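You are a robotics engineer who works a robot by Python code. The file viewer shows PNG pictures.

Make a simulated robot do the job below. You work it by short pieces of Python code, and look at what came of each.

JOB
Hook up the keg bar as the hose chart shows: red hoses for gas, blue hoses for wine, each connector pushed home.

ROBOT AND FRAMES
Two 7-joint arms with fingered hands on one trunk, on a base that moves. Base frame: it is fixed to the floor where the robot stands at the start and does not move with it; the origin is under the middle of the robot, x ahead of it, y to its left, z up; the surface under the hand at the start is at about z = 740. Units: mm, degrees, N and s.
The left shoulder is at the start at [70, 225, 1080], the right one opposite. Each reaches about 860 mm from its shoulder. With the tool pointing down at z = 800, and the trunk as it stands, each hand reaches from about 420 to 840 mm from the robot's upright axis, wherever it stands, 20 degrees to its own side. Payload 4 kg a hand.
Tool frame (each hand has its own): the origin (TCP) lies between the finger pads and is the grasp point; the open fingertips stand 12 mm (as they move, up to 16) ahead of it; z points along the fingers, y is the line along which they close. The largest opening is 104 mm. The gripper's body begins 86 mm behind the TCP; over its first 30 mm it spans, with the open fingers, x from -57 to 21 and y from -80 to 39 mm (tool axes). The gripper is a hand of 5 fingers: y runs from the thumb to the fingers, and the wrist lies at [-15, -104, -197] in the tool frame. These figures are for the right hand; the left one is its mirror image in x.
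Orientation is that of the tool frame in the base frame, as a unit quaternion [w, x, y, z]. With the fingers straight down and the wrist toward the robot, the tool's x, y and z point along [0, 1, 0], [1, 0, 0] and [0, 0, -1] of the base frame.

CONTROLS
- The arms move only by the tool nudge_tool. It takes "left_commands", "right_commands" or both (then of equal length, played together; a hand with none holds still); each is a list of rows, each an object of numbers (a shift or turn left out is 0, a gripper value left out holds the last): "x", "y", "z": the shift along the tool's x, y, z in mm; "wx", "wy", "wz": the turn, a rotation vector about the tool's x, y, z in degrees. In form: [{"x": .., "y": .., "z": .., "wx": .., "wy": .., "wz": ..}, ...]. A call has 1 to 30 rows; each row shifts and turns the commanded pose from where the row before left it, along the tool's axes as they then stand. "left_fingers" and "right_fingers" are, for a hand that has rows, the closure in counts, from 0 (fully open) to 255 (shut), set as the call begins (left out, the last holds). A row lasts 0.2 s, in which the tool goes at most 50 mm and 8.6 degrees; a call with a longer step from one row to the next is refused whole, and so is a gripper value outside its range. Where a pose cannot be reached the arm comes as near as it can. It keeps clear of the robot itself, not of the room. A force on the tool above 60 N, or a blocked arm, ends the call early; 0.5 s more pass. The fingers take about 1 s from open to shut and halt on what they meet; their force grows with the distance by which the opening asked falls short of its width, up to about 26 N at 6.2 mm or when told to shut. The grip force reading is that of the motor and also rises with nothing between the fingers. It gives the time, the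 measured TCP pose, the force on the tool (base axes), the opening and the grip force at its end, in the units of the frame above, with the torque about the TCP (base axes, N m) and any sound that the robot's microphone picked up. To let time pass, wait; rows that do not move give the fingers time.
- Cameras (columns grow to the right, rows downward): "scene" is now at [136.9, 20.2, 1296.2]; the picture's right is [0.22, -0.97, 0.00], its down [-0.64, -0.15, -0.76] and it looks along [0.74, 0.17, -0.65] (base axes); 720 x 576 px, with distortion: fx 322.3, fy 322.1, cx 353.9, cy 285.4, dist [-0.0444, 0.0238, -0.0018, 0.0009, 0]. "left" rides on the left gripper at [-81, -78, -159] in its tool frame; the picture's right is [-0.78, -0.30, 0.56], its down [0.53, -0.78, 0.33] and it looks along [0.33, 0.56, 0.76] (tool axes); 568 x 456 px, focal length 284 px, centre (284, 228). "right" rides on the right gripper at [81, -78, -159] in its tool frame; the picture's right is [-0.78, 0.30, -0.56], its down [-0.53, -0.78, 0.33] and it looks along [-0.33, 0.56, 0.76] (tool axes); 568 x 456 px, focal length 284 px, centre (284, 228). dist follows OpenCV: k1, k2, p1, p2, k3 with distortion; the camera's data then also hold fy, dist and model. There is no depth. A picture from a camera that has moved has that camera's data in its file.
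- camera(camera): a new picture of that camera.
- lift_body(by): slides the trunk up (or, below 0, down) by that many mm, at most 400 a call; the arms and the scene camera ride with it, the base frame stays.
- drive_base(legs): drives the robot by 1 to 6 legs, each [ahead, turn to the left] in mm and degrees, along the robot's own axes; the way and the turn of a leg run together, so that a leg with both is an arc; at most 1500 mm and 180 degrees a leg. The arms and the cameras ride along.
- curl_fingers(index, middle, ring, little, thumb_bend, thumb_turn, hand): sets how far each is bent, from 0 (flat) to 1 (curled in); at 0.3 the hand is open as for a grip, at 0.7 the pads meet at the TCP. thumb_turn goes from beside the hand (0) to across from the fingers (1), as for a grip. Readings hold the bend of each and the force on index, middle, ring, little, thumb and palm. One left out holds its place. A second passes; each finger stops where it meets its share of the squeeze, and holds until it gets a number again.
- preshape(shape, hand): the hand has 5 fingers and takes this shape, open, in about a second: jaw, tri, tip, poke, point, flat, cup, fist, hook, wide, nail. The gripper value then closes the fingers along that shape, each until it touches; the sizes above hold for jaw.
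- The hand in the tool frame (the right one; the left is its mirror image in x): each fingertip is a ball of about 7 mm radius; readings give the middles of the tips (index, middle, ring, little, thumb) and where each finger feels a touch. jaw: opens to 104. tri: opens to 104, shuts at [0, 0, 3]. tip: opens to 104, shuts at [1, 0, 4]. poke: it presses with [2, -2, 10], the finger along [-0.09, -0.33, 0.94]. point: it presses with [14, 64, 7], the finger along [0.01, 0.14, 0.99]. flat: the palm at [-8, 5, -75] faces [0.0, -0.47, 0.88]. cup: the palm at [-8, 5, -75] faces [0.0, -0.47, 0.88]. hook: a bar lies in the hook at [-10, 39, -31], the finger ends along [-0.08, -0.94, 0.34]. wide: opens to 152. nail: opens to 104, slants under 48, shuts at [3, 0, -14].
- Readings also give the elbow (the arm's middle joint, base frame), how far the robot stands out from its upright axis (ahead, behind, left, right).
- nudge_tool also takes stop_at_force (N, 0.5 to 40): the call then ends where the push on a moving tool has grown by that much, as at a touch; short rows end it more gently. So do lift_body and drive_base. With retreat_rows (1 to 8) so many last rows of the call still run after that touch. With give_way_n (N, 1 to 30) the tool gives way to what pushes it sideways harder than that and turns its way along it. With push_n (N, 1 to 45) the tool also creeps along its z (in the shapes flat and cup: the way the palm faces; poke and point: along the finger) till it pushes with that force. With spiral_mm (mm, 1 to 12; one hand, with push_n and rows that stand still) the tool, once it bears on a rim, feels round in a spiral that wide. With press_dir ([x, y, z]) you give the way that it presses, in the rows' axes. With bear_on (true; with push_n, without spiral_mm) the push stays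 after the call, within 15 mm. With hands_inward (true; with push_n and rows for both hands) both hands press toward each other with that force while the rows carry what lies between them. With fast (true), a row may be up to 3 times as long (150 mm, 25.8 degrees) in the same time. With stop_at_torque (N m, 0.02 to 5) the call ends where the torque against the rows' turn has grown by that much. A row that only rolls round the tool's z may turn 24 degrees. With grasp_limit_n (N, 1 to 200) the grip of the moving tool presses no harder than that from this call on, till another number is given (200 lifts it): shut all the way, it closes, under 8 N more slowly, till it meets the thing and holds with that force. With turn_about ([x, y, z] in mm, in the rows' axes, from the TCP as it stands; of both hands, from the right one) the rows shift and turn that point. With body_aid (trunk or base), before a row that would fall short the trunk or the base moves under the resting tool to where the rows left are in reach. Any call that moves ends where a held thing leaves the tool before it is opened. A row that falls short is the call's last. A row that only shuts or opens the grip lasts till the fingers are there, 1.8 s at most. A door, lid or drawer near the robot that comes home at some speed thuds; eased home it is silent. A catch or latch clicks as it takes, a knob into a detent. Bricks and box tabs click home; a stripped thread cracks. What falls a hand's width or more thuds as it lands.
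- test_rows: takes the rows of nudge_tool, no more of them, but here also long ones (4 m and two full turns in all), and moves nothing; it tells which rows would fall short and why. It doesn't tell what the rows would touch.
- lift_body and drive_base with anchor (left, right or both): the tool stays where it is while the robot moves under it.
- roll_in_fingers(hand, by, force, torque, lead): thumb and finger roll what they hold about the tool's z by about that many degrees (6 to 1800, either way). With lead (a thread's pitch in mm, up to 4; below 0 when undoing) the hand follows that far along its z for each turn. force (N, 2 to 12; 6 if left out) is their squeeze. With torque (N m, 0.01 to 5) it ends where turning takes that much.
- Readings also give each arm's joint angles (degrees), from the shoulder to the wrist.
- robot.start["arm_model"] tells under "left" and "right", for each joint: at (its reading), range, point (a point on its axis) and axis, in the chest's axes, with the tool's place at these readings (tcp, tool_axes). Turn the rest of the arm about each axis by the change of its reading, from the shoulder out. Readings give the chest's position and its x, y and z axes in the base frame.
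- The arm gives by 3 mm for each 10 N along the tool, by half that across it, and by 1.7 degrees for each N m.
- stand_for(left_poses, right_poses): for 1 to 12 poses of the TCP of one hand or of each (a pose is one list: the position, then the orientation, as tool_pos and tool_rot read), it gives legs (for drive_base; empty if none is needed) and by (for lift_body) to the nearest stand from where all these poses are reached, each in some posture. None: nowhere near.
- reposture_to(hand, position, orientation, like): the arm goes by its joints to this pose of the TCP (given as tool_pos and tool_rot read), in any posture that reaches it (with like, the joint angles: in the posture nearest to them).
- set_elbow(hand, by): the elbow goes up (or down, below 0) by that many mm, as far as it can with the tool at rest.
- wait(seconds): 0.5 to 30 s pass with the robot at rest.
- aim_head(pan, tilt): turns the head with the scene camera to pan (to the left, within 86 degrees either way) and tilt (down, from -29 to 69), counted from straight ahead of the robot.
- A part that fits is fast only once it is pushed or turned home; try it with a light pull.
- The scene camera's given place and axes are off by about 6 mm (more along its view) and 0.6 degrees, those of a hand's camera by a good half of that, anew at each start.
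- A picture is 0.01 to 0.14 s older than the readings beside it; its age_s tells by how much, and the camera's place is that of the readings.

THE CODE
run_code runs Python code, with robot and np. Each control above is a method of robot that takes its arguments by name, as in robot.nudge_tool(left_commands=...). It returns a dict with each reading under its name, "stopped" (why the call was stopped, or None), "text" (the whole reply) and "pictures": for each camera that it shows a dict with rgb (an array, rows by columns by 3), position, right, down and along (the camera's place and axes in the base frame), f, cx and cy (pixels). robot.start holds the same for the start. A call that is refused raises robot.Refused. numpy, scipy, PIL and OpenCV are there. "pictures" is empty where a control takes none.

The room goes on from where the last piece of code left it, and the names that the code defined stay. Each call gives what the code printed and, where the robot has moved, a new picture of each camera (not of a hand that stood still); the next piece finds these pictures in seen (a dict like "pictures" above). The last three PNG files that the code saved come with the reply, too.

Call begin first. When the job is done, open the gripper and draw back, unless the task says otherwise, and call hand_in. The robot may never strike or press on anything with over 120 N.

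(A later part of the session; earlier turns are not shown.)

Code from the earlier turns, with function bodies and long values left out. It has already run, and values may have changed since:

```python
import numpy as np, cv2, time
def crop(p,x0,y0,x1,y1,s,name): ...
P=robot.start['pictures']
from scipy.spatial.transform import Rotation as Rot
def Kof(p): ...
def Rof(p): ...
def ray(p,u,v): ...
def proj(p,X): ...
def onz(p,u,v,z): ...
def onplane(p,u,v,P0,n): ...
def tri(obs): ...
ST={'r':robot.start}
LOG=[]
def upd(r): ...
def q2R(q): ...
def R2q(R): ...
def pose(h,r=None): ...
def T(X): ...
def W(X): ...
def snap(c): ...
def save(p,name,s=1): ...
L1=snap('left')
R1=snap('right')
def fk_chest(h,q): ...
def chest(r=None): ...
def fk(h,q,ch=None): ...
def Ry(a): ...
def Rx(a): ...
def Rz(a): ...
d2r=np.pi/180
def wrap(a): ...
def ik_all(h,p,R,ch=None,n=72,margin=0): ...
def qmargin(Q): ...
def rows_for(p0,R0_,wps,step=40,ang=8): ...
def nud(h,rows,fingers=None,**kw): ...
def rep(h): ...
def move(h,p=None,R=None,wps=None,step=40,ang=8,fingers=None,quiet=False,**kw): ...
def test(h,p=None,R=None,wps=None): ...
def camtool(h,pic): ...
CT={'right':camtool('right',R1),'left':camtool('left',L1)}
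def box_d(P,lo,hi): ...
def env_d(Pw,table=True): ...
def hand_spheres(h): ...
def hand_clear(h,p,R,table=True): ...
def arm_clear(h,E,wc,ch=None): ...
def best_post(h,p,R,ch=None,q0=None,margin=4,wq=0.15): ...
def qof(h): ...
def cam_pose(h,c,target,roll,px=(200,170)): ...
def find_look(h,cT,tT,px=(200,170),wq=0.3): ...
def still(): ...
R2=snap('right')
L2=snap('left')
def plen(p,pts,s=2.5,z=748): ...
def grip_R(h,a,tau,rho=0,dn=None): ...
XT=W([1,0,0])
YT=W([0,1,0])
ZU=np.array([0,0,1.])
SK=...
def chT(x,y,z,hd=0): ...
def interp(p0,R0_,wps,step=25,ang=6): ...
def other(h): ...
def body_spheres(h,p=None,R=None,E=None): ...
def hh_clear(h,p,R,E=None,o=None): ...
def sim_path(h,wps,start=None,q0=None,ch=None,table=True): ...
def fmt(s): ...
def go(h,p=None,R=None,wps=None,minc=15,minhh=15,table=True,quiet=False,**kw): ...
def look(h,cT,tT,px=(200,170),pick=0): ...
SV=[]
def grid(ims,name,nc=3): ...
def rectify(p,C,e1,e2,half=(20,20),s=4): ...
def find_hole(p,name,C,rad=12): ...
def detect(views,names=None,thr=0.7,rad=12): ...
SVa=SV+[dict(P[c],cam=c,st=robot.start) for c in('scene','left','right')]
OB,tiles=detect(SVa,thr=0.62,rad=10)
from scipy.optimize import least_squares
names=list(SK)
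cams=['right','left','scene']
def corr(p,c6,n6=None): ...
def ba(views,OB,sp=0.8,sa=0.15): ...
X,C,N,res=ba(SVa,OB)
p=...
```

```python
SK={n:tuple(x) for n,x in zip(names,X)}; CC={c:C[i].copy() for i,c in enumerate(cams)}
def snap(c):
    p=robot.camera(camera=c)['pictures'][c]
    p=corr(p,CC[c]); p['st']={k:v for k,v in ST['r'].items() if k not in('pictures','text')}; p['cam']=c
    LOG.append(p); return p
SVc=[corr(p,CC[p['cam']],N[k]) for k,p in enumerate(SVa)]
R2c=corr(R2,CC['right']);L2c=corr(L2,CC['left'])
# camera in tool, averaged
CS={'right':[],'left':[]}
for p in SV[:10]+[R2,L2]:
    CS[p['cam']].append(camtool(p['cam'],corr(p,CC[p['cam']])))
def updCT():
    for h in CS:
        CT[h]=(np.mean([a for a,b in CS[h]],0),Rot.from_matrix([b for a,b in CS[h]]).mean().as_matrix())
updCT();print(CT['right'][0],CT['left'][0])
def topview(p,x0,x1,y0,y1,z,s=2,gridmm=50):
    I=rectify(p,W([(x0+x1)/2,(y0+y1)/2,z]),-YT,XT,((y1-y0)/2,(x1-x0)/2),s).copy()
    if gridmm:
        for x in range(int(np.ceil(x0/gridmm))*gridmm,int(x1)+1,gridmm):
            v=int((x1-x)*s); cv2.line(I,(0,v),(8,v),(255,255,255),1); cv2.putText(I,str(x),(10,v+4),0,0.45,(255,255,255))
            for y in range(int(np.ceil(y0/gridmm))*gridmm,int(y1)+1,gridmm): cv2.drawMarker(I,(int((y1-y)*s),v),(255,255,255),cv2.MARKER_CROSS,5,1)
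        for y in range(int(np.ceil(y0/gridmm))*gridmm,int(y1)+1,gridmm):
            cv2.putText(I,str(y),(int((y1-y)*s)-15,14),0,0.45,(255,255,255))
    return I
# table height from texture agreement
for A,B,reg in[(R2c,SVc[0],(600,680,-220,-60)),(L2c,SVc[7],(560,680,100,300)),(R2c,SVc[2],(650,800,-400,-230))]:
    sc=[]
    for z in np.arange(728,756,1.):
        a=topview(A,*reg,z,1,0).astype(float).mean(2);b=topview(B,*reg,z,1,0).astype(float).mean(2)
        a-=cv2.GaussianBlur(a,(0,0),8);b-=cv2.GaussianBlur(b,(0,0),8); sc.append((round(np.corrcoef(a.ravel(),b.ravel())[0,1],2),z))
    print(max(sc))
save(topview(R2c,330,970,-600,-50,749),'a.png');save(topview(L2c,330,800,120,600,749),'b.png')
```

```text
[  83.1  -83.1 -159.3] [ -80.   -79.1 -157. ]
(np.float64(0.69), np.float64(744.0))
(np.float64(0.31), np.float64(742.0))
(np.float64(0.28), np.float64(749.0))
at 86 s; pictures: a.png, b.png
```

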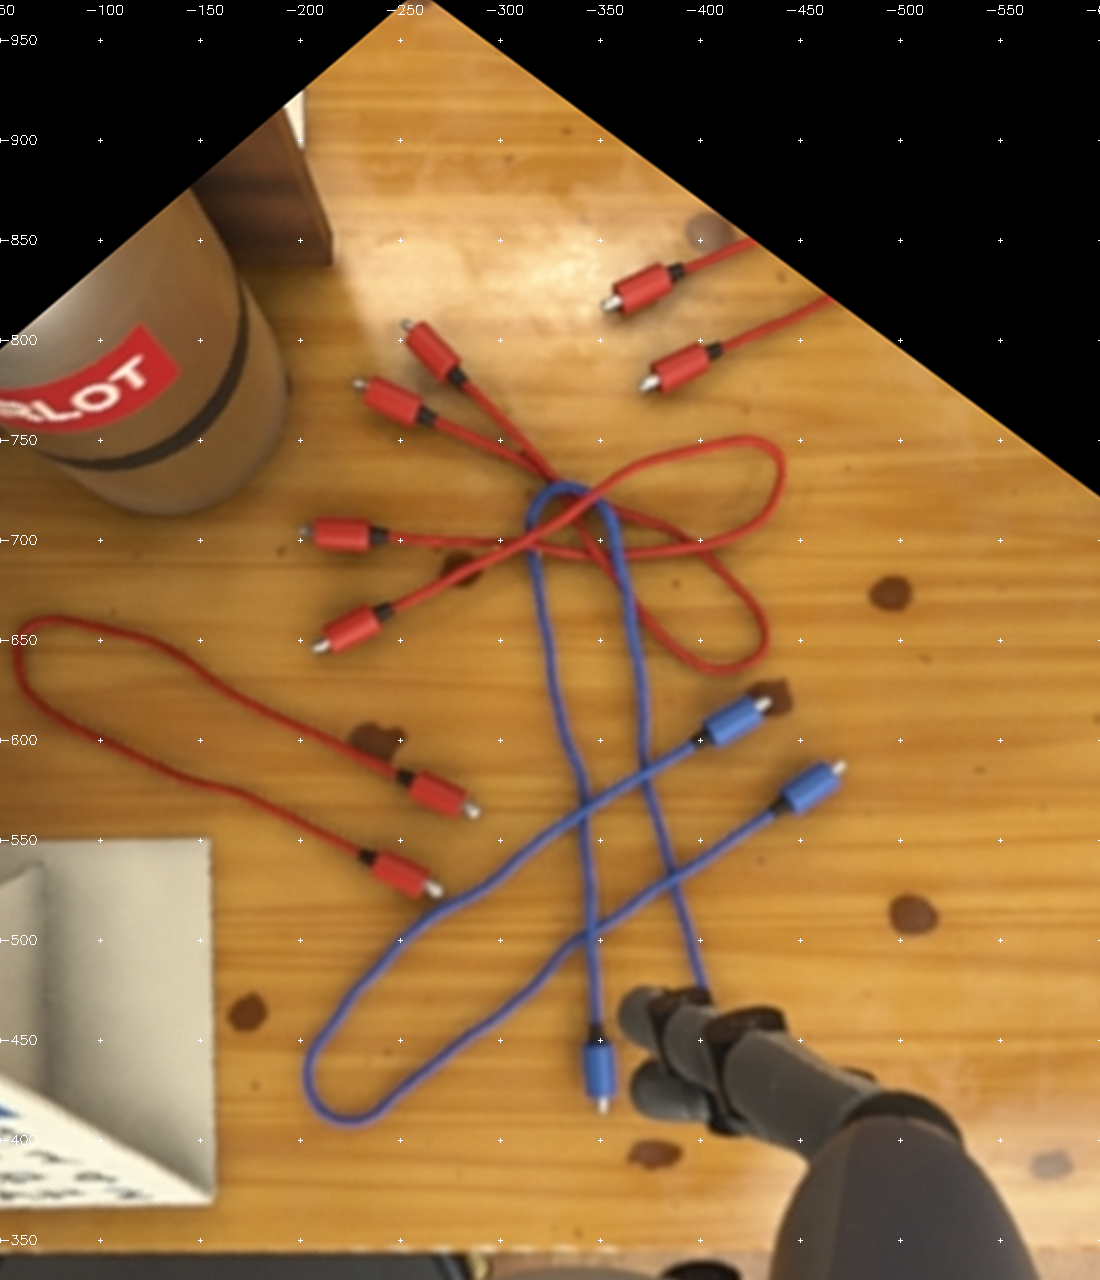

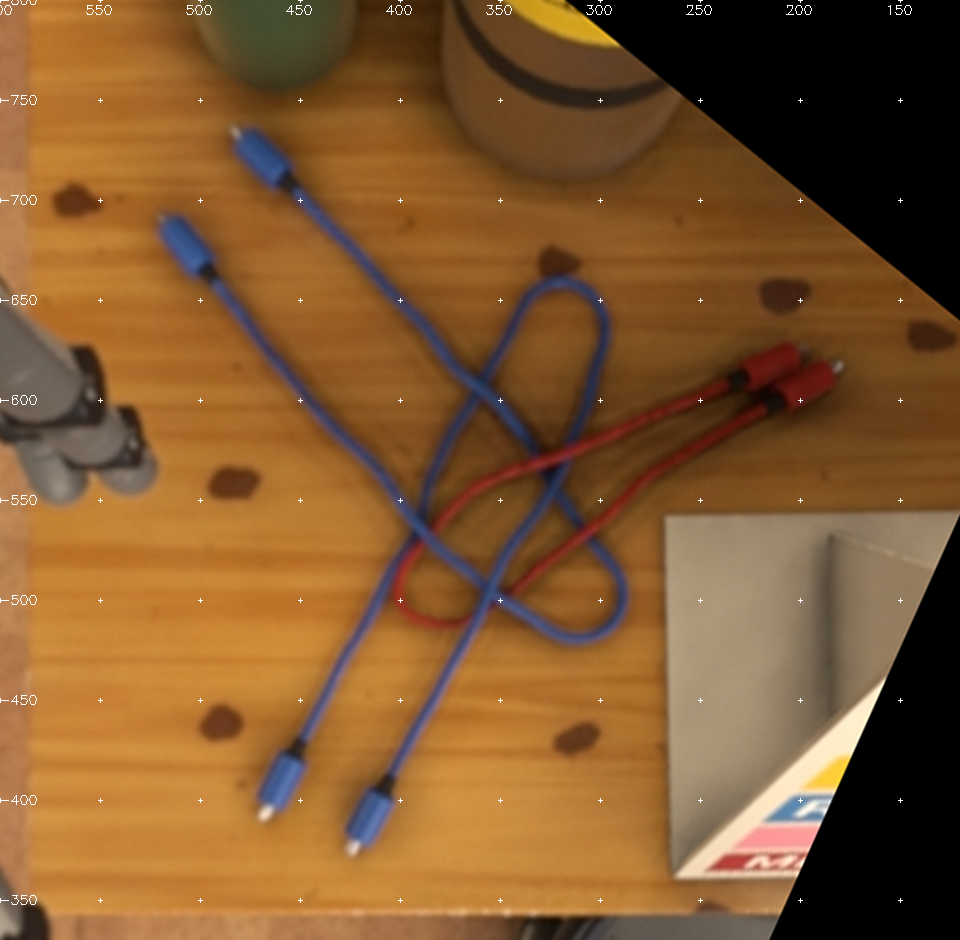

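```python
ZT=742.
PLUG={}   # socket name -> colour
def env_d(Pw,table=True):
    P=T(Pw); ds={}
    if table: ds['table']=box_d(P,[340,-660,650],[975,590,ZT])
    ds['board']=box_d(P,[834,-218,700],[860,530,1180])
    ds['taps']=np.min([box_d(P,[797,y-37,1102],[840,y+37,1156]) for y in(317,167,17.5,-132)],0)
    ds['manif']=box_d(P,[797,-28,1022],[840,290,1072])
    ky=(317,167,17.3,-132.4)
    ds['heads']=np.min([box_d(P,[737,y-46,945],[805,y+46,992]) for y in ky],0)
    ds['kegs']=np.min([np.hypot(np.maximum(np.hypot(P[...,0]-772,P[...,1]-y)-62,0),np.maximum(P[...,2]-935,0)) for y in ky],0)
    ds['cyl']=np.minimum(box_d(P,[771,430,1015],[835,494,1115]),box_d(P,[755,420,700],[835,502,1010]))
    u=np.array([150,0,264.]);Lc=np.linalg.norm(u);u/=Lc;n=np.array([u[2],0,-u[0]])
    Q=P-np.array([362,0,748.]);Q=np.stack([Q@u,Q[...,1],Q@n],-1)
    ds['chart']=np.minimum(box_d(Q,[0,-160,-4],[Lc+6,268,10]),box_d(P,[440,-80,700],[545,190,900]))
    ds['pillar']=np.linalg.norm(P[...,:2]-[600,-900],axis=-1)-160
    if PLUG: ds['plugs']=np.min([box_d(P,np.array(SK[n])-[45,8,8],np.array(SK[n])+[0,8,8]) for n in PLUG],0)
    return ds
def hand_spheres(h):
    s=1 if h=='right' else -1
    S=[([83,-82,-162],27),([45,-90,-175],22),([-15,-104,-197],48),([-15,-70,-155],42),([-16,-35,-115],40),([-17,0,-90],36),([-34,15,-55],24),([9,25,-55],13),([2,-30,-65],20),([0,25,-25],12),([0,-28,-28],12)]
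    return np.array([[c[0]*s,c[1],c[2]] for c,_ in S],float),np.array([r for _,r in S],float)
def yawv(y): return W([np.cos(y*d2r),np.sin(y*d2r),0])
CON={'far1':(787,-390,118),'far2':(826,-372,116),'x2a':(656,-224,121),'x2b':(703,-220,86),'x1a':(770,-246,63),'x1b':(795,-266,45),'near1':(574,-268,-117),'near2':(533,-250,-117),
 'br1a':(609,-417,-61),'br1b':(575,-456,-57),'br2a':(435,-350,-176)}
for n,(x,y,yw) in CON.items():
    s=n
    for cx,cz in[(100,1200),(200,1200)]:
        for flip in(0,180):
            R=grip_R('right',yawv(yw+flip),10 if flip==0 else 0,0);p=W([x,y,753])
            b=best_post('right',p,R,chT(cx,0,cz)); hc=hand_clear('right',p,R,False)
            s+=' | %d f%d %s hc %d'%(cx,flip,'--' if b is None else '%d/%d/%d'%(b['m'],b['d'],b['ds']),hc[0])
    print(s)
```

```text
far1 | 100 f0 -- hc 149 | 100 f180 -- hc 62 | 200 f0 41/145/121 hc 149 | 200 f180 -- hc 62
far2 | 100 f0 -- hc 130 | 100 f180 -- hc 60 | 200 f0 45/129/121 hc 130 | 200 f180 -- hc 60
x2a | 100 f0 32/89/53 hc 48 | 100 f180 19/-48/122 hc -48 | 200 f0 31/78/47 hc 48 | 200 f180 25/-48/153 hc -48
x2b | 100 f0 36/64/65 hc 25 | 100 f180 -- hc -26 | 200 f0 33/61/54 hc 25 | 200 f180 25/-22/146 hc -26
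x1a | 100 f0 43/51/101 hc -27 | 100 f180 -- hc -9 | 200 f0 35/51/58 hc -27 | 200 f180 -- hc -9
x1b | 100 f0 25/18/59 hc -27 | 100 f180 -- hc 4 | 200 f0 29/18/40 hc -27 | 200 f180 -- hc 4
near1 | 100 f0 26/52/160 hc 52 | 100 f180 27/25/30 hc 21 | 200 f0 26/52/181 hc 52 | 200 f180 17/25/124 hc 21
near2 | 100 f0 25/63/167 hc 63 | 100 f180 25/17/153 hc -12 | 200 f0 25/63/181 hc 63 | 200 f180 12/17/82 hc -12
br1a | 100 f0 24/103/170 hc 104 | 100 f180 39/128/110 hc 198 | 200 f0 24/103/193 hc 104 | 200 f180 35/116/101 hc 198
br1b | 100 f0 25/153/185 hc 154 | 100 f180 36/136/125 hc 180 | 200 f0 25/153/204 hc 154 | 200 f180 33/129/115 hc 180
br2a | 100 f0 25/154/185 hc 153 | 100 f180 20/53/167 hc 53 | 200 f0 27/154/185 hc 153 | 200 f180 10/53/33 hc 53
at 86 s; pictures: none, as the robot has not moved
```

```python
upd(robot.aim_head(pan=-25,tilt=45))
go('left',pose('left')[0]+[0,0,80])
upd(robot.lift_body(by=-120)); rep('right');rep('left')
x,y,yw=CON['near1']
Rg=grip_R('right',yawv(yw),10,0)
wps=[(W([560,-330,1080]),grip_R('right',yawv(120),10,0)),(W([570,-310,1000]),grip_R('right',yawv(190),10,0)),(W([x,y-10,900]),Rg),(W([x,y,830]),Rg)]
print(fmt(sim_path('right',wps)));print(test('right',wps=wps)['text'])
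```

```text
left T [ 498.2  480.8 1330.2] F [-0.5  0.5  0.6] gap 20.5 ff [0.0, 0.0, 0.1, 0.1, 0.0, 0.0] q [89, 92, -49, 110, 85, -106, 82] elbT [ 173.1  558.8 1339.8]
right T [ 520.4 -326.5 1111.4] F [-0.3  0.4 -0.5] gap 22.6 ff [0.1, 0.0, 0.1, 0.1, 0.1, 0.0] q [103, 83, -81, 134, -101, 97, -64] elbT [ 227.3 -547.3 1226.5]
left T [ 498.   479.9 1210.6] F [-0.4  0.1 -1. ] gap 20.5 ff [0.0, 0.0, 0.0, 0.0, 0.1, 0.0] q [95, 92, -55, 111, 85, -106, 82] elbT [ 168.8  555.8 1223.8]
hand 61 heads#2 arm 61 self 80 hh 509 jump 184 m 0 fail None q [95, -16, 142, 68, 46, 83, -1]
right hand would fall short: row 1, 2, 3, 4 (row 1: joint 7 at its end (1 is at the shoulder); short by 3.0 mm and 6.0 degrees; another posture of the arm reaches the last pose; with body_aid the robot looks for a place from which the rows are in reach)
right fingertips at the last pose, as now bent (base frame): [[590.0, -169.0, 826.0], [596.0, -152.0, 823.0], [627.0, -134.0, 880.0], [632.0, -122.0, 883.0], [628.0, -171.0, 826.0]]
at 90 s; pictures: scene, right, left
```

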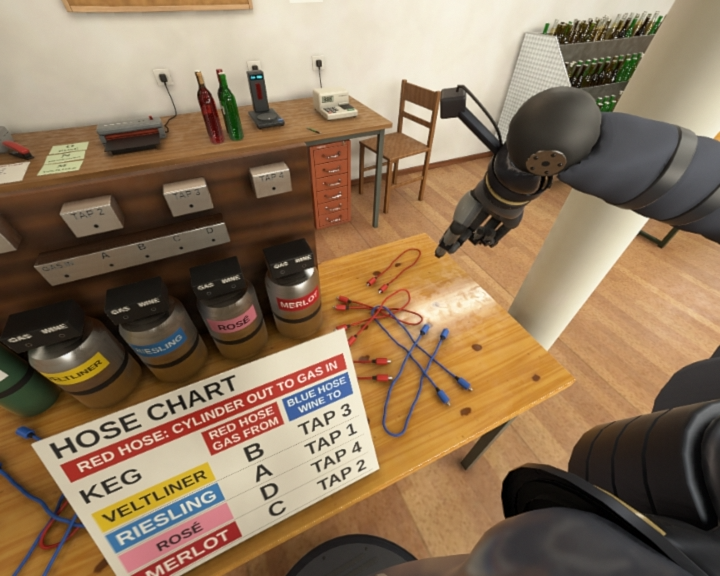

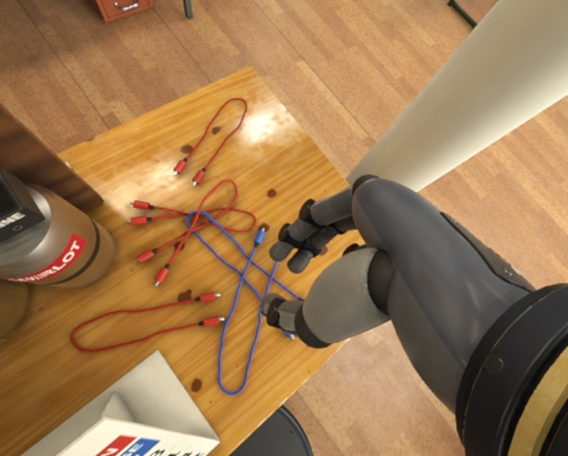

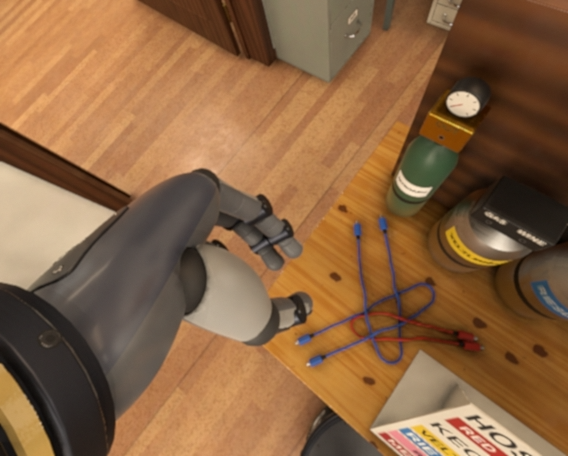

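```python
wps=[(W([560,-330,1020]),grip_R('right',yawv(-45),10,0)),(W([x,y-10,920]),Rg),(W([x,y,820]),Rg)]
print(fmt(sim_path('right',wps)))
go('right',wps=wps,fingers=170); still()
pr=snap('right'); rep('right'); print(ST['r']['right_fingertips'])
save(topview(pr,500,640,-340,-200,750,7,10),'a.png')
```

```text
hand 59 heads#2 arm 59 self 169 hh 615 jump 9 m 6 fail None q [88, 32, -128, 67, -48, 84, 51]
right T [ 572.9 -269.3  819.2] F [ 0.  -0.3  0. ] gap 31.4 ff [0.0, 0.1, 0.0, 0.1, 0.0, 0.1] q [85, 34, -121, 67, -53, 87, 53] elbT [ 454.2 -392.6 1176.7]
right T [ 572.7 -269.2  819.5] F [-0.2 -0.4  0.3] gap 31.4 ff [0.0, 0.0, 0.0, 0.0, 0.0, 0.1] q [85, 34, -121, 67, -53, 87, 53] elbT [ 454.2 -392.6 1176.7]
[[8.7, 24.0, 4.0], [-9.2, 24.1, 3.5], [-25.4, -7.2, -56.0], [-37.2, -7.6, -62.1], [0.5, -25.5, 3.0]]
at 96 s; pictures: scene, right, a.png
```

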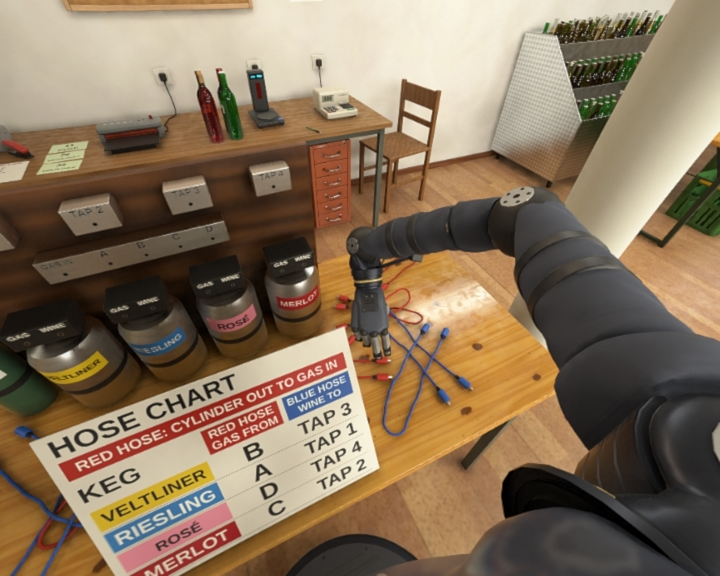

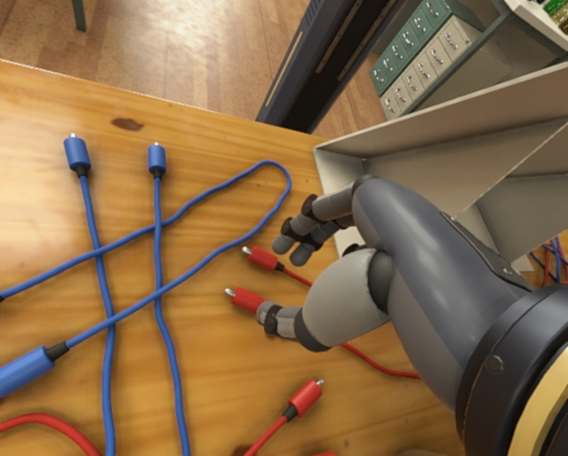

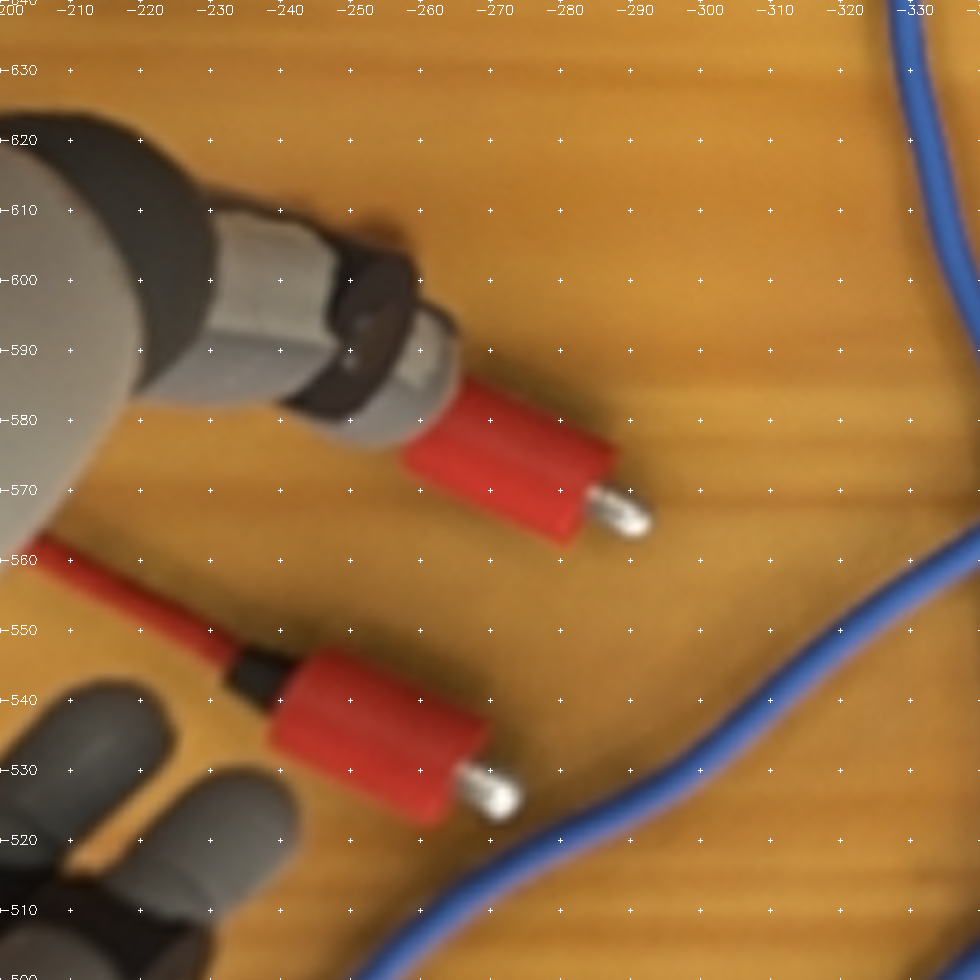

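```python
LB,RB,LP=26.,7.7,10.
def colmap(img,col):
    f=img.astype(np.float32)+4; r,g,b=f[...,0],f[...,1],f[...,2]
    if col=='red': m=np.clip((0.47-g/r)/0.12,0,1)*np.clip((r-30)/20,0,1)
    else: m=np.clip((b/r-1.2)/0.35,0,1)*np.clip((b-30)/20,0,1)
    sat=(f.max(2)-f.min(2))/f.max(2)
    return m,np.clip((0.42-sat)/0.1,0,1)
def perp(a):
    e=np.cross(a,[0,0,1.] if abs(a[2])<0.9 else [1.,0,0]);e/=np.linalg.norm(e);return e,np.cross(a,e)
ANG=np.linspace(0,2*np.pi,20,endpoint=False)
def cyl_hull(p,c,a,t0,t1,r0,r1=None):
    e,f=perp(a);ring=np.outer(np.cos(ANG),e)+np.outer(np.sin(ANG),f)
    uv=proj(p,np.vstack([c+a*t0+ring*r0,c+a*t1+ring*(r1 or r0)]))
    from scipy.spatial import ConvexHull
    H=ConvexHull(uv); return uv[H.vertices],H.equations
def sdist(eq,pts): return (pts@eq[:,:2].T+eq[:,2]).max(1)
def fit_conn(views,col,c0,a0,fixz=None,size=False,wgrey=0.35,prior=None,iters=(6,2.5,0.7)):
    global _dbg
    c=np.array(c0,float);a=np.array(a0,float);a/=np.linalg.norm(a);lb,rb=LB,RB
    maps=[colmap(p['rgb'],col) for p in views]
    for sig in iters:
        data=[]
        for p,(m,gr) in zip(views,maps):
            k=p['f']/np.linalg.norm(c-p['position']); sg=max(0.6,sig*k*0.6)
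            hull,eq=cyl_hull(p,c,a,-lb/2,lb/2,rb); pad=3*sg+2
            lo=np.maximum(np.floor(hull.min(0)-pad),0).astype(int);hi=np.minimum(np.ceil(hull.max(0)+pad),[m.shape[1]-1,m.shape[0]-1]).astype(int)
            if np.any(hi<=lo): continue
            V,U=np.mgrid[lo[1]:hi[1]+1,lo[0]:hi[0]+1];pts=np.stack([U.ravel(),V.ravel()],1)
            mm=m
            if sig>1: mm=cv2.GaussianBlur(m,(0,0),sg*1.2)
            sel=sdist(eq,pts)<pad; w=np.ones(len(pts))
            w*=1-(1-wgrey)*gr[V,U].ravel()
            w*=np.where(sdist(cyl_hull(p,c,a,-lb/2-8,-lb/2-40,3.5,8)[1],pts)<0,0.1,1)
            if 'occ' in p: w*=np.where(p['occ'][V,U].ravel()&(m[V,U].ravel()<0.5),0,1)
            data.append((p,pts[sel],mm[V,U].ravel()[sel],np.sqrt(w[sel]),sg))
        e,f=perp(a)
        def un(x):
            cc=c+x[:3];aa=a+(e*x[3]+f*x[4])*0.05;aa=aa/np.linalg.norm(aa)
            return cc,aa,lb+(x[5] if size else 0),rb+(x[6] if size else 0)
        def res(x):
            cc,aa,l,r=un(x);out=[]
            for p,pts,mv,w,sg in data:
                d=sdist(cyl_hull(p,cc,aa,-l/2,l/2,r)[1],pts); out.append((1/(1+np.exp(np.clip(d/(sg*0.7),-30,30)))-mv)*w)
            if fixz is not None: out.append([(cc[2]-fixz)*20,aa[2]*400])
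            if prior is not None: out.append(prior(cc,aa))
            out.append(x*0.02)
            return np.concatenate(out)
        s=least_squares(lambda x:res(x-1),np.ones(7 if size else 5),diff_step=0.03,max_nfev=25); c,a,lb,rb=un(s.x-1)
    if size: print('size',lb,rb)
    return c,a,float(np.sqrt((s.fun**2).mean()))
def overlay(p,c,a,half=35,out=420,extra=()):
    uv=proj(p,c);k=p['f']/np.linalg.norm(c-p['position']);hp=half*k;s=out/(2*hp)
    M=np.array([[s,0,out/2-s*uv[0]],[0,s,out/2-s*uv[1]]]);I=cv2.warpAffine(p['rgb'],M,(out,out),flags=cv2.INTER_CUBIC)
    for t0,t1,r in[(-LB/2,LB/2,RB),(LB/2,LB/2+LP,2.2)]:
        h=cyl_hull(p,c,a,t0,t1,r)[0]; cv2.polylines(I,[np.round(h*s+M[:,2]).astype(np.int32)],True,(0,255,0),1)
    for X in extra: cv2.drawMarker(I,tuple(np.round(proj(p,X)*s+M[:,2]).astype(int).tolist()),(255,255,0),cv2.MARKER_CROSS,10,1)
    return I
def yawof(a): t=T(a); return np.degrees(np.arctan2(t[1],t[0]))
ims=[]
for n in('near2','x2a','br1a'):
    x,y,yw=CON[n]; vs=[R2c,pr,SVc[2]] if n=='x2a' else [R2c,pr]
    c,a,e=fit_conn(vs,'blue' if n[0]=='b' else 'red',W([x,y,750]),yawv(yw),size=True); print(n,T(c),yawof(a),a[2],e)
    ims+=[overlay(p,c,a,out=330) for p in vs]
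grid(ims,'a.png',4)
```

```text
size 24.839366871352407 7.39713298375962
near2 [ 532.5 -249.9  741.3] -115.52230411327022 0.017948032042988855 0.14962799263760543
size 24.509991934292362 4.635442904582263
x2a [ 658.8 -225.9  747.4] 119.08839140849221 0.03353134042676947 0.28643245883704044
size 25.478469700856188 7.6526252693872845
br1a [ 610.2 -418.8  748.3] -58.05127334050132 0.11305516593558565 0.09466396773144231
at 96 s; pictures: a.png
```

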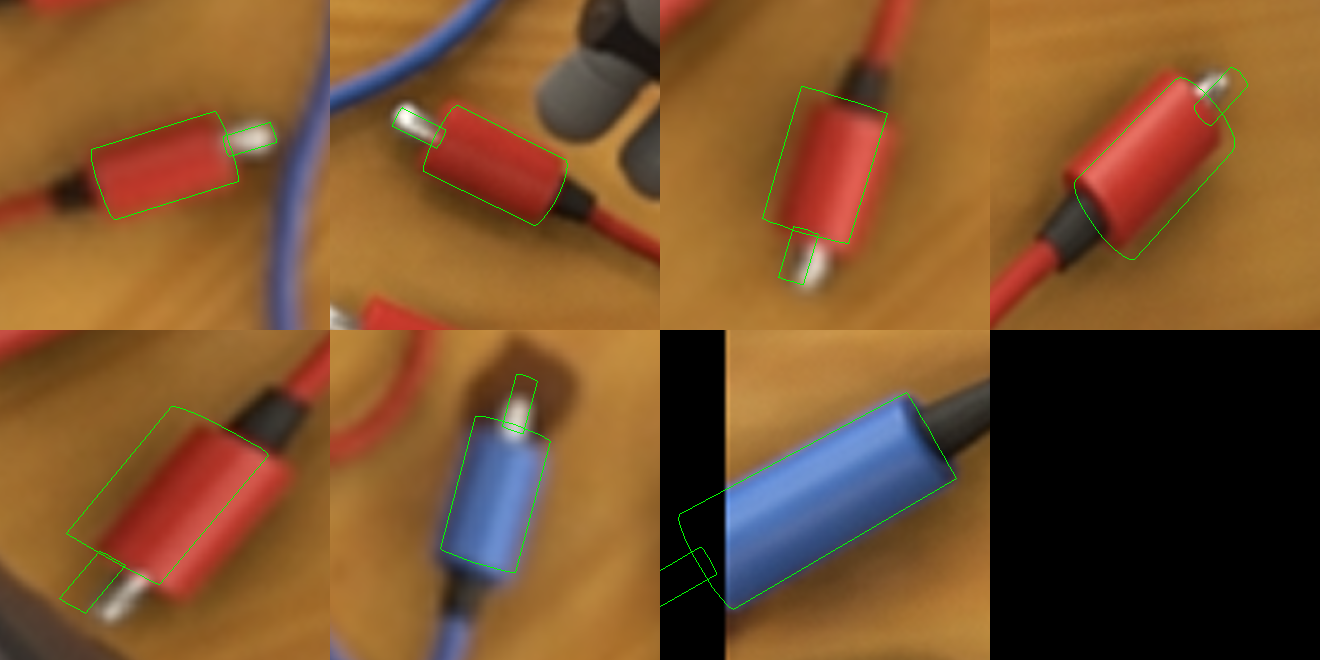

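```python
KN={'k1':(673,-495),'k2':(512,-506),'k3':(463,-173),'k4':(393,-377),'k5':(700,563),'k6':(558,483),'k7':(438,490),'k8':(431,311),'k9':(652,207),'k10':(631,134),'k11':(387,-576)}
def find_knot(p,C):
    s=2;I=rectify(p,C,-YT,XT,(32,32),s); f=I.astype(np.float32)
    g=f[...,1]; bg=np.median(g); lo=np.percentile(cv2.GaussianBlur(g,(0,0),2)[34:94,34:94],2)
    if lo>0.8*bg or bg<40: return None
    m=(cv2.GaussianBlur(g,(0,0),1.2)<(bg+lo)/2).astype(np.uint8)
    n,lab,stt,cen=cv2.connectedComponentsWithStats(m)
    best=None
    for i in range(1,n):
        x,y,w,h,A=stt[i]
        if 150*4<A<480*4 and x>2 and y>2 and x+w<126 and y+h<126 and np.hypot(*(cen[i]-63.5))<26 and A>0.62*w*h:
            col=f[lab==i].mean(0)
            if col[0]>1.25*col[1] and col[1]>1.05*col[2]: best=cen[i]
    if best is None: return None
    X=C-YT*((best[0]+.5)/s-32)+XT*(32-(best[1]+.5)/s); I=I.copy();cv2.circle(I,tuple(np.round(best).astype(int).tolist()),2,(0,255,0),-1)
    return proj(p,X),I
def uncorr(p,c6):
    q=dict(p);R=Rof(p)@Rot.from_rotvec(c6[3:]*d2r).as_matrix().T;q['position']=np.array(p['position'])-R@c6[:3];q['right'],q['down'],q['along']=R.T;return q
extra=[R2,L2,R1,L1,uncorr(pr,CC['right'])]
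for h in('left','right','scene'):
    extra.append(uncorr(snap(h),CC[h]))
extra=extra[:2]+extra[4:]
VA=SVa+extra; VC=[corr(p,CC[p['cam']]) for p in VA]
OB,_=detect(VC,thr=0.62,rad=8);tiles=[]
for k,p in enumerate(VC):
    for n,(x,y) in KN.items():
        C_=W([x,y,742]);uv=proj(p,C_);H,Wd=p['rgb'].shape[:2]
        if (C_-p['position'])@p['along']<50 or not(15<uv[0]<Wd-15 and 15<uv[1]<H-15): continue
        o=find_knot(p,C_)
        if o: OB.append((k,n,o[0],1)); I=cv2.resize(o[1],(90,90)); cv2.putText(I,'%d %s'%(k,n),(2,10),0,0.35,(255,255,0)); tiles.append(I)
grid(tiles,'a.png',15)
SK0=dict(SK); SK.update({n:(x,y,742) for n,(x,y) in KN.items()}); names=[n for n in SK if sum(o[1]==n for o in OB)>1]; OB=[o for o in OB if o[1] in names]
X,C,N,res=ba(VA,OB); SK=SK0
np.set_printoptions(precision=2)
for n,x in zip(names,X): print(n,x)
print(C);print(N[18:]);print([round(float(np.sqrt((r**2).mean())*.3),2) for r in res])
np.set_printoptions(precision=1)
```

```text
OUT [ 772.57  461.91 1031.75]
IN [ 797.68  252.06 1036.05]
A [ 797.8   182.04 1036.01]
B [ 797.71  122.23 1036.17]
C [ 797.88   62.33 1036.16]
D [ 798.06    2.4  1036.08]
T1 [ 797.52  316.91 1115.97]
T2 [ 797.72  167.15 1115.96]
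T3 [ 797.96   17.37 1115.93]
T4 [ 798.12 -132.46 1116.06]
Veg [737.66 340.88 959.15]
Vew [737.84 292.89 959.  ]
Rig [737.94 191.02 959.14]
Riw [737.83 143.09 959.33]
Rog [737.93  41.19 959.39]
Row [738.01  -6.7  959.33]
Meg [ 738.2  -108.55  959.22]
Mew [ 738.03 -156.56  959.46]
k1 [ 675.08 -500.29  739.99]
k2 [ 511.72 -511.27  739.49]
k4 [ 389.71 -380.63  739.79]
k5 [703.51 565.81 739.36]
k6 [559.4  484.76 740.33]
k7 [436.83 490.9  739.62]
k8 [428.49 309.54 740.16]
k9 [655.77 203.65 740.19]
k10 [634.46 129.04 739.98]
k11 [ 384.25 -580.88  741.09]
[[-2.17  2.34 -4.03  0.33  0.28 -0.09]
 [-1.3   2.06  1.39 -0.25  0.02  0.06]
 [ 2.1   4.82  1.14  0.11  0.17 -0.32]]
[[ 0.09 -0.27 -0.04 -0.08 -0.03  0.04]
 [-0.33  0.13  0.65 -0.    0.01 -0.  ]
 [-0.12  0.18  0.06  0.03  0.03 -0.03]
 [ 0.12 -0.16 -0.24 -0.01 -0.09 -0.03]
 [-0.12  0.2   0.06  0.03  0.03 -0.03]
 [-0.12  0.17  0.19  0.01 -0.02 -0.  ]]
[0.11, 0.07, 0.16, 0.06, 0.07, 0.11, 0.07, 0.1, 0.08, 0.09, 0.18, 0.15, 0.1, 0.06, 0.06, 0.09, 0.08, 0.07, 0.06, 0.09, 0.02, 0.1, 0.02, 0.07]
at 96 s; pictures: a.png
```

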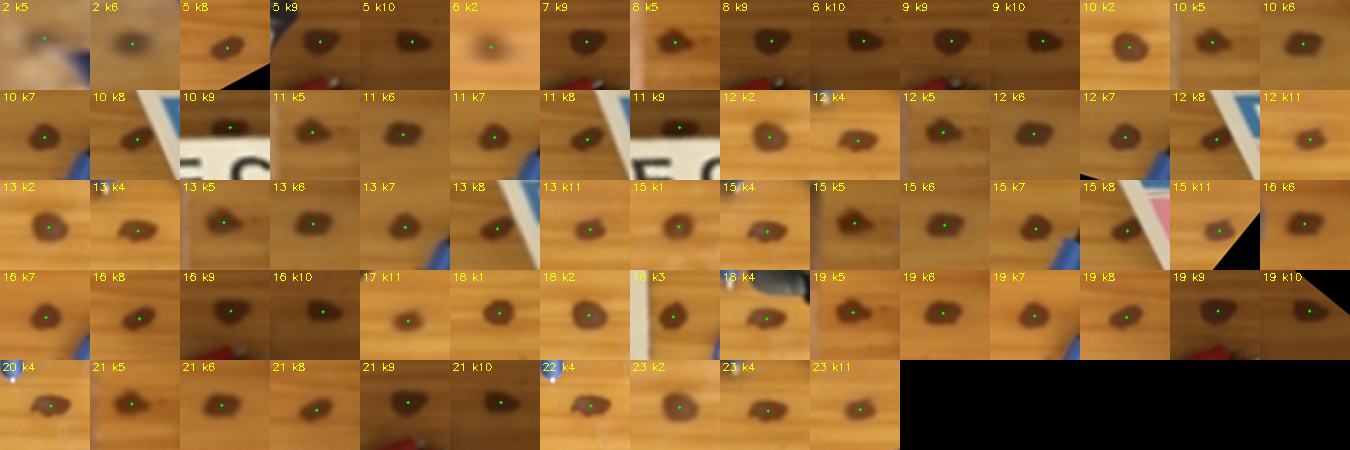

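```python
SK={n:tuple(x) for n,x in zip(names,X) if n in SK0}; KN={n:tuple(x) for n,x in zip(names,X) if n not in SK0}
CC={c:C[i].copy() for i,c in enumerate(cams)}; ZT=740.
CS={'right':[],'left':[]}
for p in SV[:10]+extra:
    if p['cam']!='scene': CS[p['cam']].append(camtool(p['cam'],corr(p,CC[p['cam']])))
updCT();print(CT['right'][0],CT['left'][0])
def colmap(img,col):
    f=img.astype(np.float32)+3; r,g,b=f[...,0],f[...,1],f[...,2]
    sat=(f.max(2)-f.min(2))/f.max(2)
    if col=='red':
        hue=(g-b)/np.maximum(r-b,1); m=np.clip((0.36-hue)/0.2,0,1)*np.clip((0.66-g/r)/0.14,0,1)*np.clip((r-28)/20,0,1)
    else: m=np.clip((b/r-1.1)/0.4,0,1)*np.clip((b-30)/20,0,1)
    return m,np.clip((0.42-sat)/0.1,0,1)
LB,RB=25.5,7.6
still();pr=snap('right');ps=snap('scene')
ims=[]
for n in('near1','near2'):
    x,y,yw=CON[n]
    c,a,e=fit_conn([pr],'red',W([x+1,y-3,747.5]),yawv(yw),fixz=747.5,size=(n=='near2')); print(n,T(c),yawof(a),a[2],e)
    ims+=[overlay(p,c,a,out=330) for p in (pr,ps)]
    if n=='near1': c1,a1=c,a
grid(ims,'a.png',4)
```

```text
[  83.   -83.4 -159.7] [ -79.8  -79.9 -156.8]
near1 [ 573.7 -271.6  747.5] -115.2214123971729 -0.00016459821910123443 0.15749426990754456
size 26.202376260262543 7.4818218611484975
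near2 [ 534.2 -252.3  747.5] -115.78035169786534 4.134552986834878e-05 0.11012636904220523
at 96 s; pictures: scene, a.png
```

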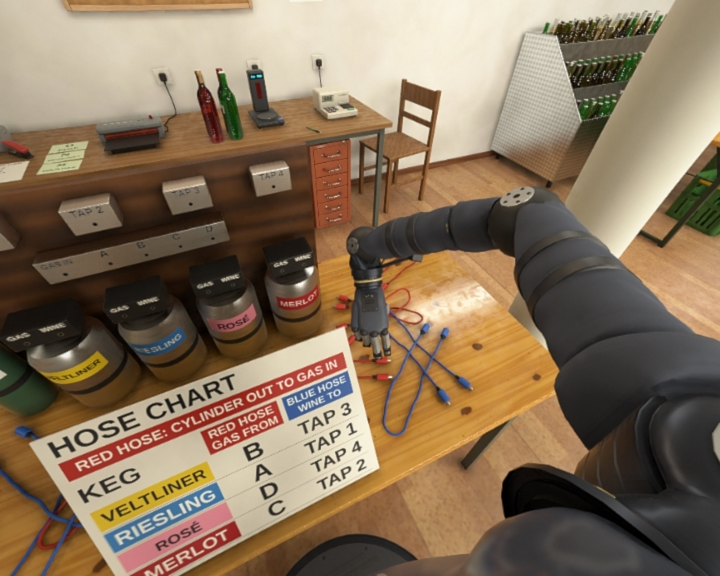

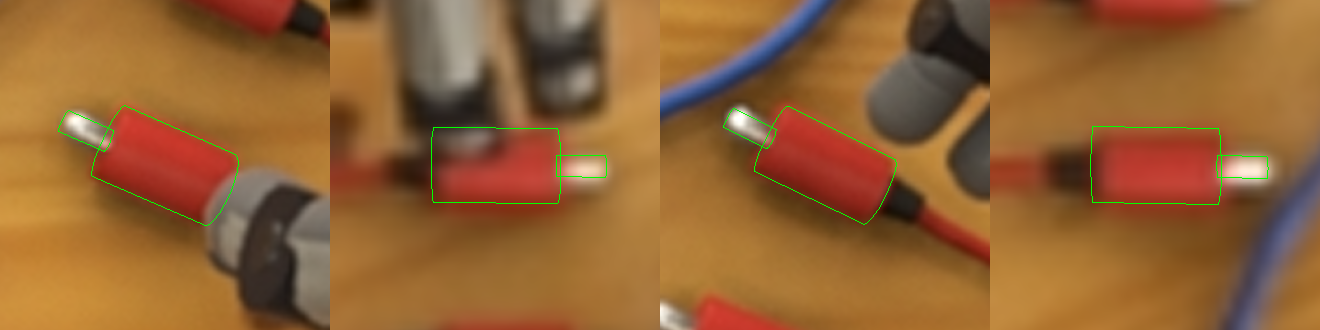

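```python
LB,RB=26.,7.5
def settle(h,p,R,n=2,tol=0.8):
    for i in range(n):
        p1,R1=pose(h)
        if np.linalg.norm(p1-p)<tol: break
        move(h,p,R,quiet=True)
def est_pose(h,pic=None):
    """average of tool reading, joint FK and (if given) the camera reading"""
    r=ST['r'] if pic is None else pic['st']; p,R=pose(h,r); ps=[p];Rs=[R]
    if pic is not None and pic['cam']==h:
        Rc=Rof(pic)@CT[h][1].T; ps.append(pic['position']-Rc@CT[h][0]);Rs.append(Rc)
    return np.mean(ps,0),Rot.from_matrix(Rs).mean().as_matrix()
Rg=grip_R('right',a1,10,0); pg=c1-a1*6.0; pg[2]=753
move('right',pg+[0,0,25],Rg,fingers=185)
r=move('right',pg+[0,0,-2],Rg,step=4,stop_at_force=2)
print(r['text'])
pr=snap('right'); save(overlay(pr,c1,a1,50,700),'a.png')
```

```text
right T [ 575.4 -266.3  776.4] F [-0.1  0.1 -0.6] gap 26.8 ff [0.1, 0.0, 0.0, 0.0, 0.0, 0.0] q [80, 30, -121, 60, -54, 85, 49] elbT [ 458.4 -374.5 1146.7]
STOPPED: stopped in row 7 (right hand): the force on the tool changed by as much as was asked; the commanded pose now lies on the row's line, as far along as the tool got
right T [ 577.6 -265.3  753.7] F [0.1 0.7 0. ] gap 27.1 ff [0.1, 0.2, 0.1, 0.1, 0.0, 0.0] q [77, 28, -121, 56, -55, 84, 47] elbT [ 458.2 -363.  1128.8]
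t: 99.1
left_tool_pos: [407.7, 561.3, 1210.5]
left_tool_rot: [0.146, 0.153, 0.964, -0.159]
left_force: [-0.3, 0.3, 0.5]
left_torque: [-0.06, -0.01, 0.01]
left_finger_gap: 20.5
left_grip_force: 0.1
left_shape: tri
left_bend: [0.61, 0.61, 0.95, 0.96, 0.63, 1.0]
left_finger forces: [0.0, 0.0, 0.0, 0.1, 0.1, 0.1]
left_fingertips: [[-7.8, 18.3, 4.6], [8.5, 18.2, 5.2], [24.8, -6.9, -55.4], [35.3, -8.2, -60.3], [0.7, -19.3, 3.1]]
left_joint angles: [95.3, 91.9, -55.0, 110.5, 84.9, -106.5, 82.2]
left_elbow: [72.5, 576.2, 1221.8]
right_tool_pos: [614.9, -161.0, 753.7]
right_tool_rot: [-0.068, -0.605, 0.792, -0.053]
right_force: [0.0, 0.7, 0.0]
right_torque: [-0.03, -0.02, 0.0]
right_finger_gap: 27.1
right_grip_force: 0.1
right_shape: tri
right_bend: [0.59, 0.59, 0.95, 0.96, 0.6, 1.0]
right_finger forces: [0.1, 0.2, 0.1, 0.1, 0.0, 0.0]
right_fingertips: [[9.5, 21.0, 4.5], [-9.3, 21.2, 3.5], [-25.4, -7.2, -56.0], [-37.2, -7.6, -62.1], [-0.6, -22.3, 3.2]]
right_joint angles: [76.8, 28.0, -120.9, 55.8, -54.7, 84.5, 47.0]
right_elbow: [514.3, -277.9, 1128.8]
right joints allow a turn about the tool's z of: [90.0, -240.0]
trunk travel left (down, up): [-703.0, 237.0]
robot x, y, heading: [102.3, 17.4, 10.2]
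stands out: [649.0, 270.0, 617.0, 441.0]
chest position: [99.5, 18.8, 1207.5]
chest axes: [[0.9841, 0.1777, -0.0001], [-0.1777, 0.9841, -0.0001], [0.0001, 0.0002, 1.0]]
head pan, tilt: [-25.0, 45.1]
stopped in row 7 (right hand): the force on the tool changed by as much as was asked; the commanded pose now lies on the row's line, as far along as the tool got
at 99 s; pictures: scene, right, a.png
```

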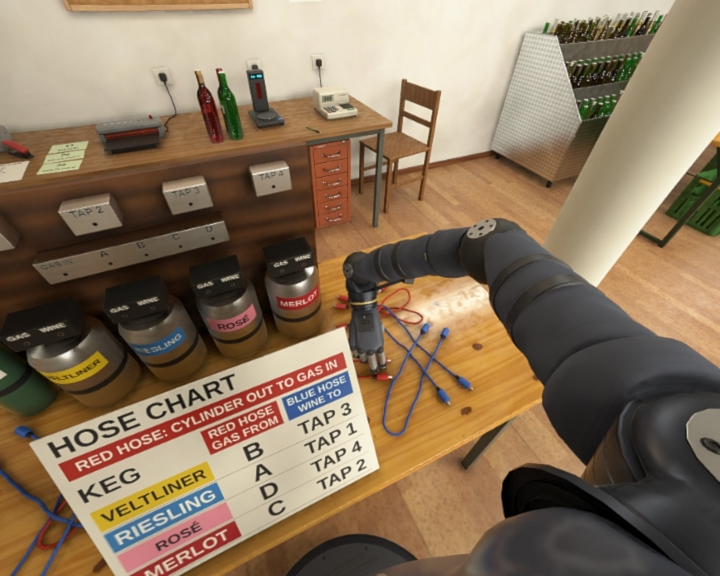

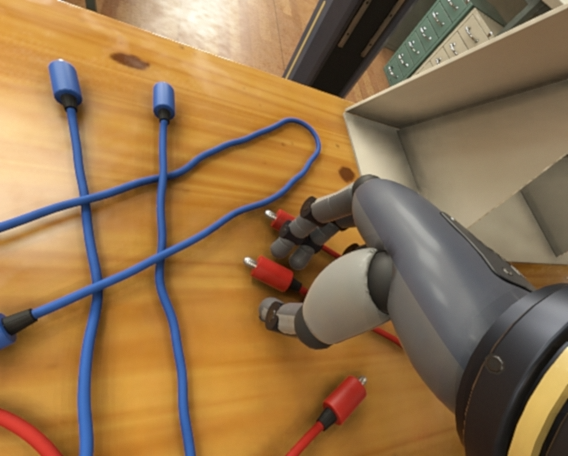

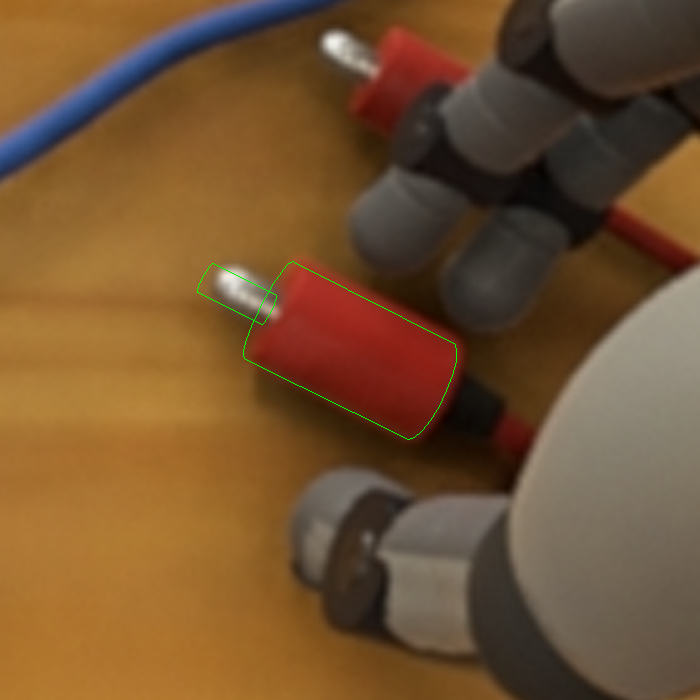

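```python
def toolview(p):
    """the hand camera's picture with its camera placed in the tool frame"""
    h=p['cam'];q=dict(p);q['position']=CT[h][0];q['right'],q['down'],q['along']=CT[h][1].T;return q
def tips(h,r=None): return np.array((r or ST['r'])[h+'_fingertips'],float)
tv=toolview(pr); p,R=pose('right')
ct,at,e=fit_conn([pr],'red',c1,a1,fixz=747.5); Rc=Rof(pr)@CT['right'][1].T; pc_=pr['position']-Rc@CT['right'][0]
print('in tool',Rc.T@(ct-pc_),np.round(Rc.T@at,2).tolist())
I0=overlay(tv,Rc.T@(ct-pc_),Rc.T@at,40,500,tips('right')[[0,1,4]])
r=nud('right',[{}]*6,fingers=255); rep('right'); print(r['right_fingertips'],r['right_grip_force'])
p1=snap('right')
r=move('right',pose('right')[0]+[0,0,50],step=8); print(r['right_fingertips'])
p2=snap('right')
grid([I0]+[overlay(toolview(q),Rc.T@(ct-pc_),Rc.T@at,40,500,tips('right',q['st'])[[0,1,4]]) for q in(p1,p2)],'a.png')
```

```text
in tool [4.8 2.5 7.5] [0.98, -0.03, 0.17]
right T [ 577.1 -265.7  755.2] F [-0.6 -1.6  3.6] gap 5.3 ff [10.8, 10.5, 0.0, 0.1, 18.3, 0.1] q [77, 28, -121, 56, -55, 85, 47] elbT [ 460.4 -359.9 1130.4]
[[8.5, 9.5, 5.0], [-8.7, 12.3, 3.2], [-25.4, -5.2, -64.4], [-36.5, -5.9, -69.6], [-1.9, -9.8, 1.5]] 26.1
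right T [ 578.7 -265.4  803.4] F [-0.1 -0.7  0.7] gap 1.5 ff [0.0, 0.0, 0.0, 0.0, 0.0, 0.0] q [83, 32, -120, 64, -55, 87, 51] elbT [ 458.1 -382.9 1162.8]
[[10.4, 0.6, 2.5], [-9.2, 4.9, 2.1], [-25.9, -4.3, -66.0], [-37.1, -5.5, -70.2], [-0.7, 2.4, -0.3]]
at 104 s; pictures: scene, right, a.png
```

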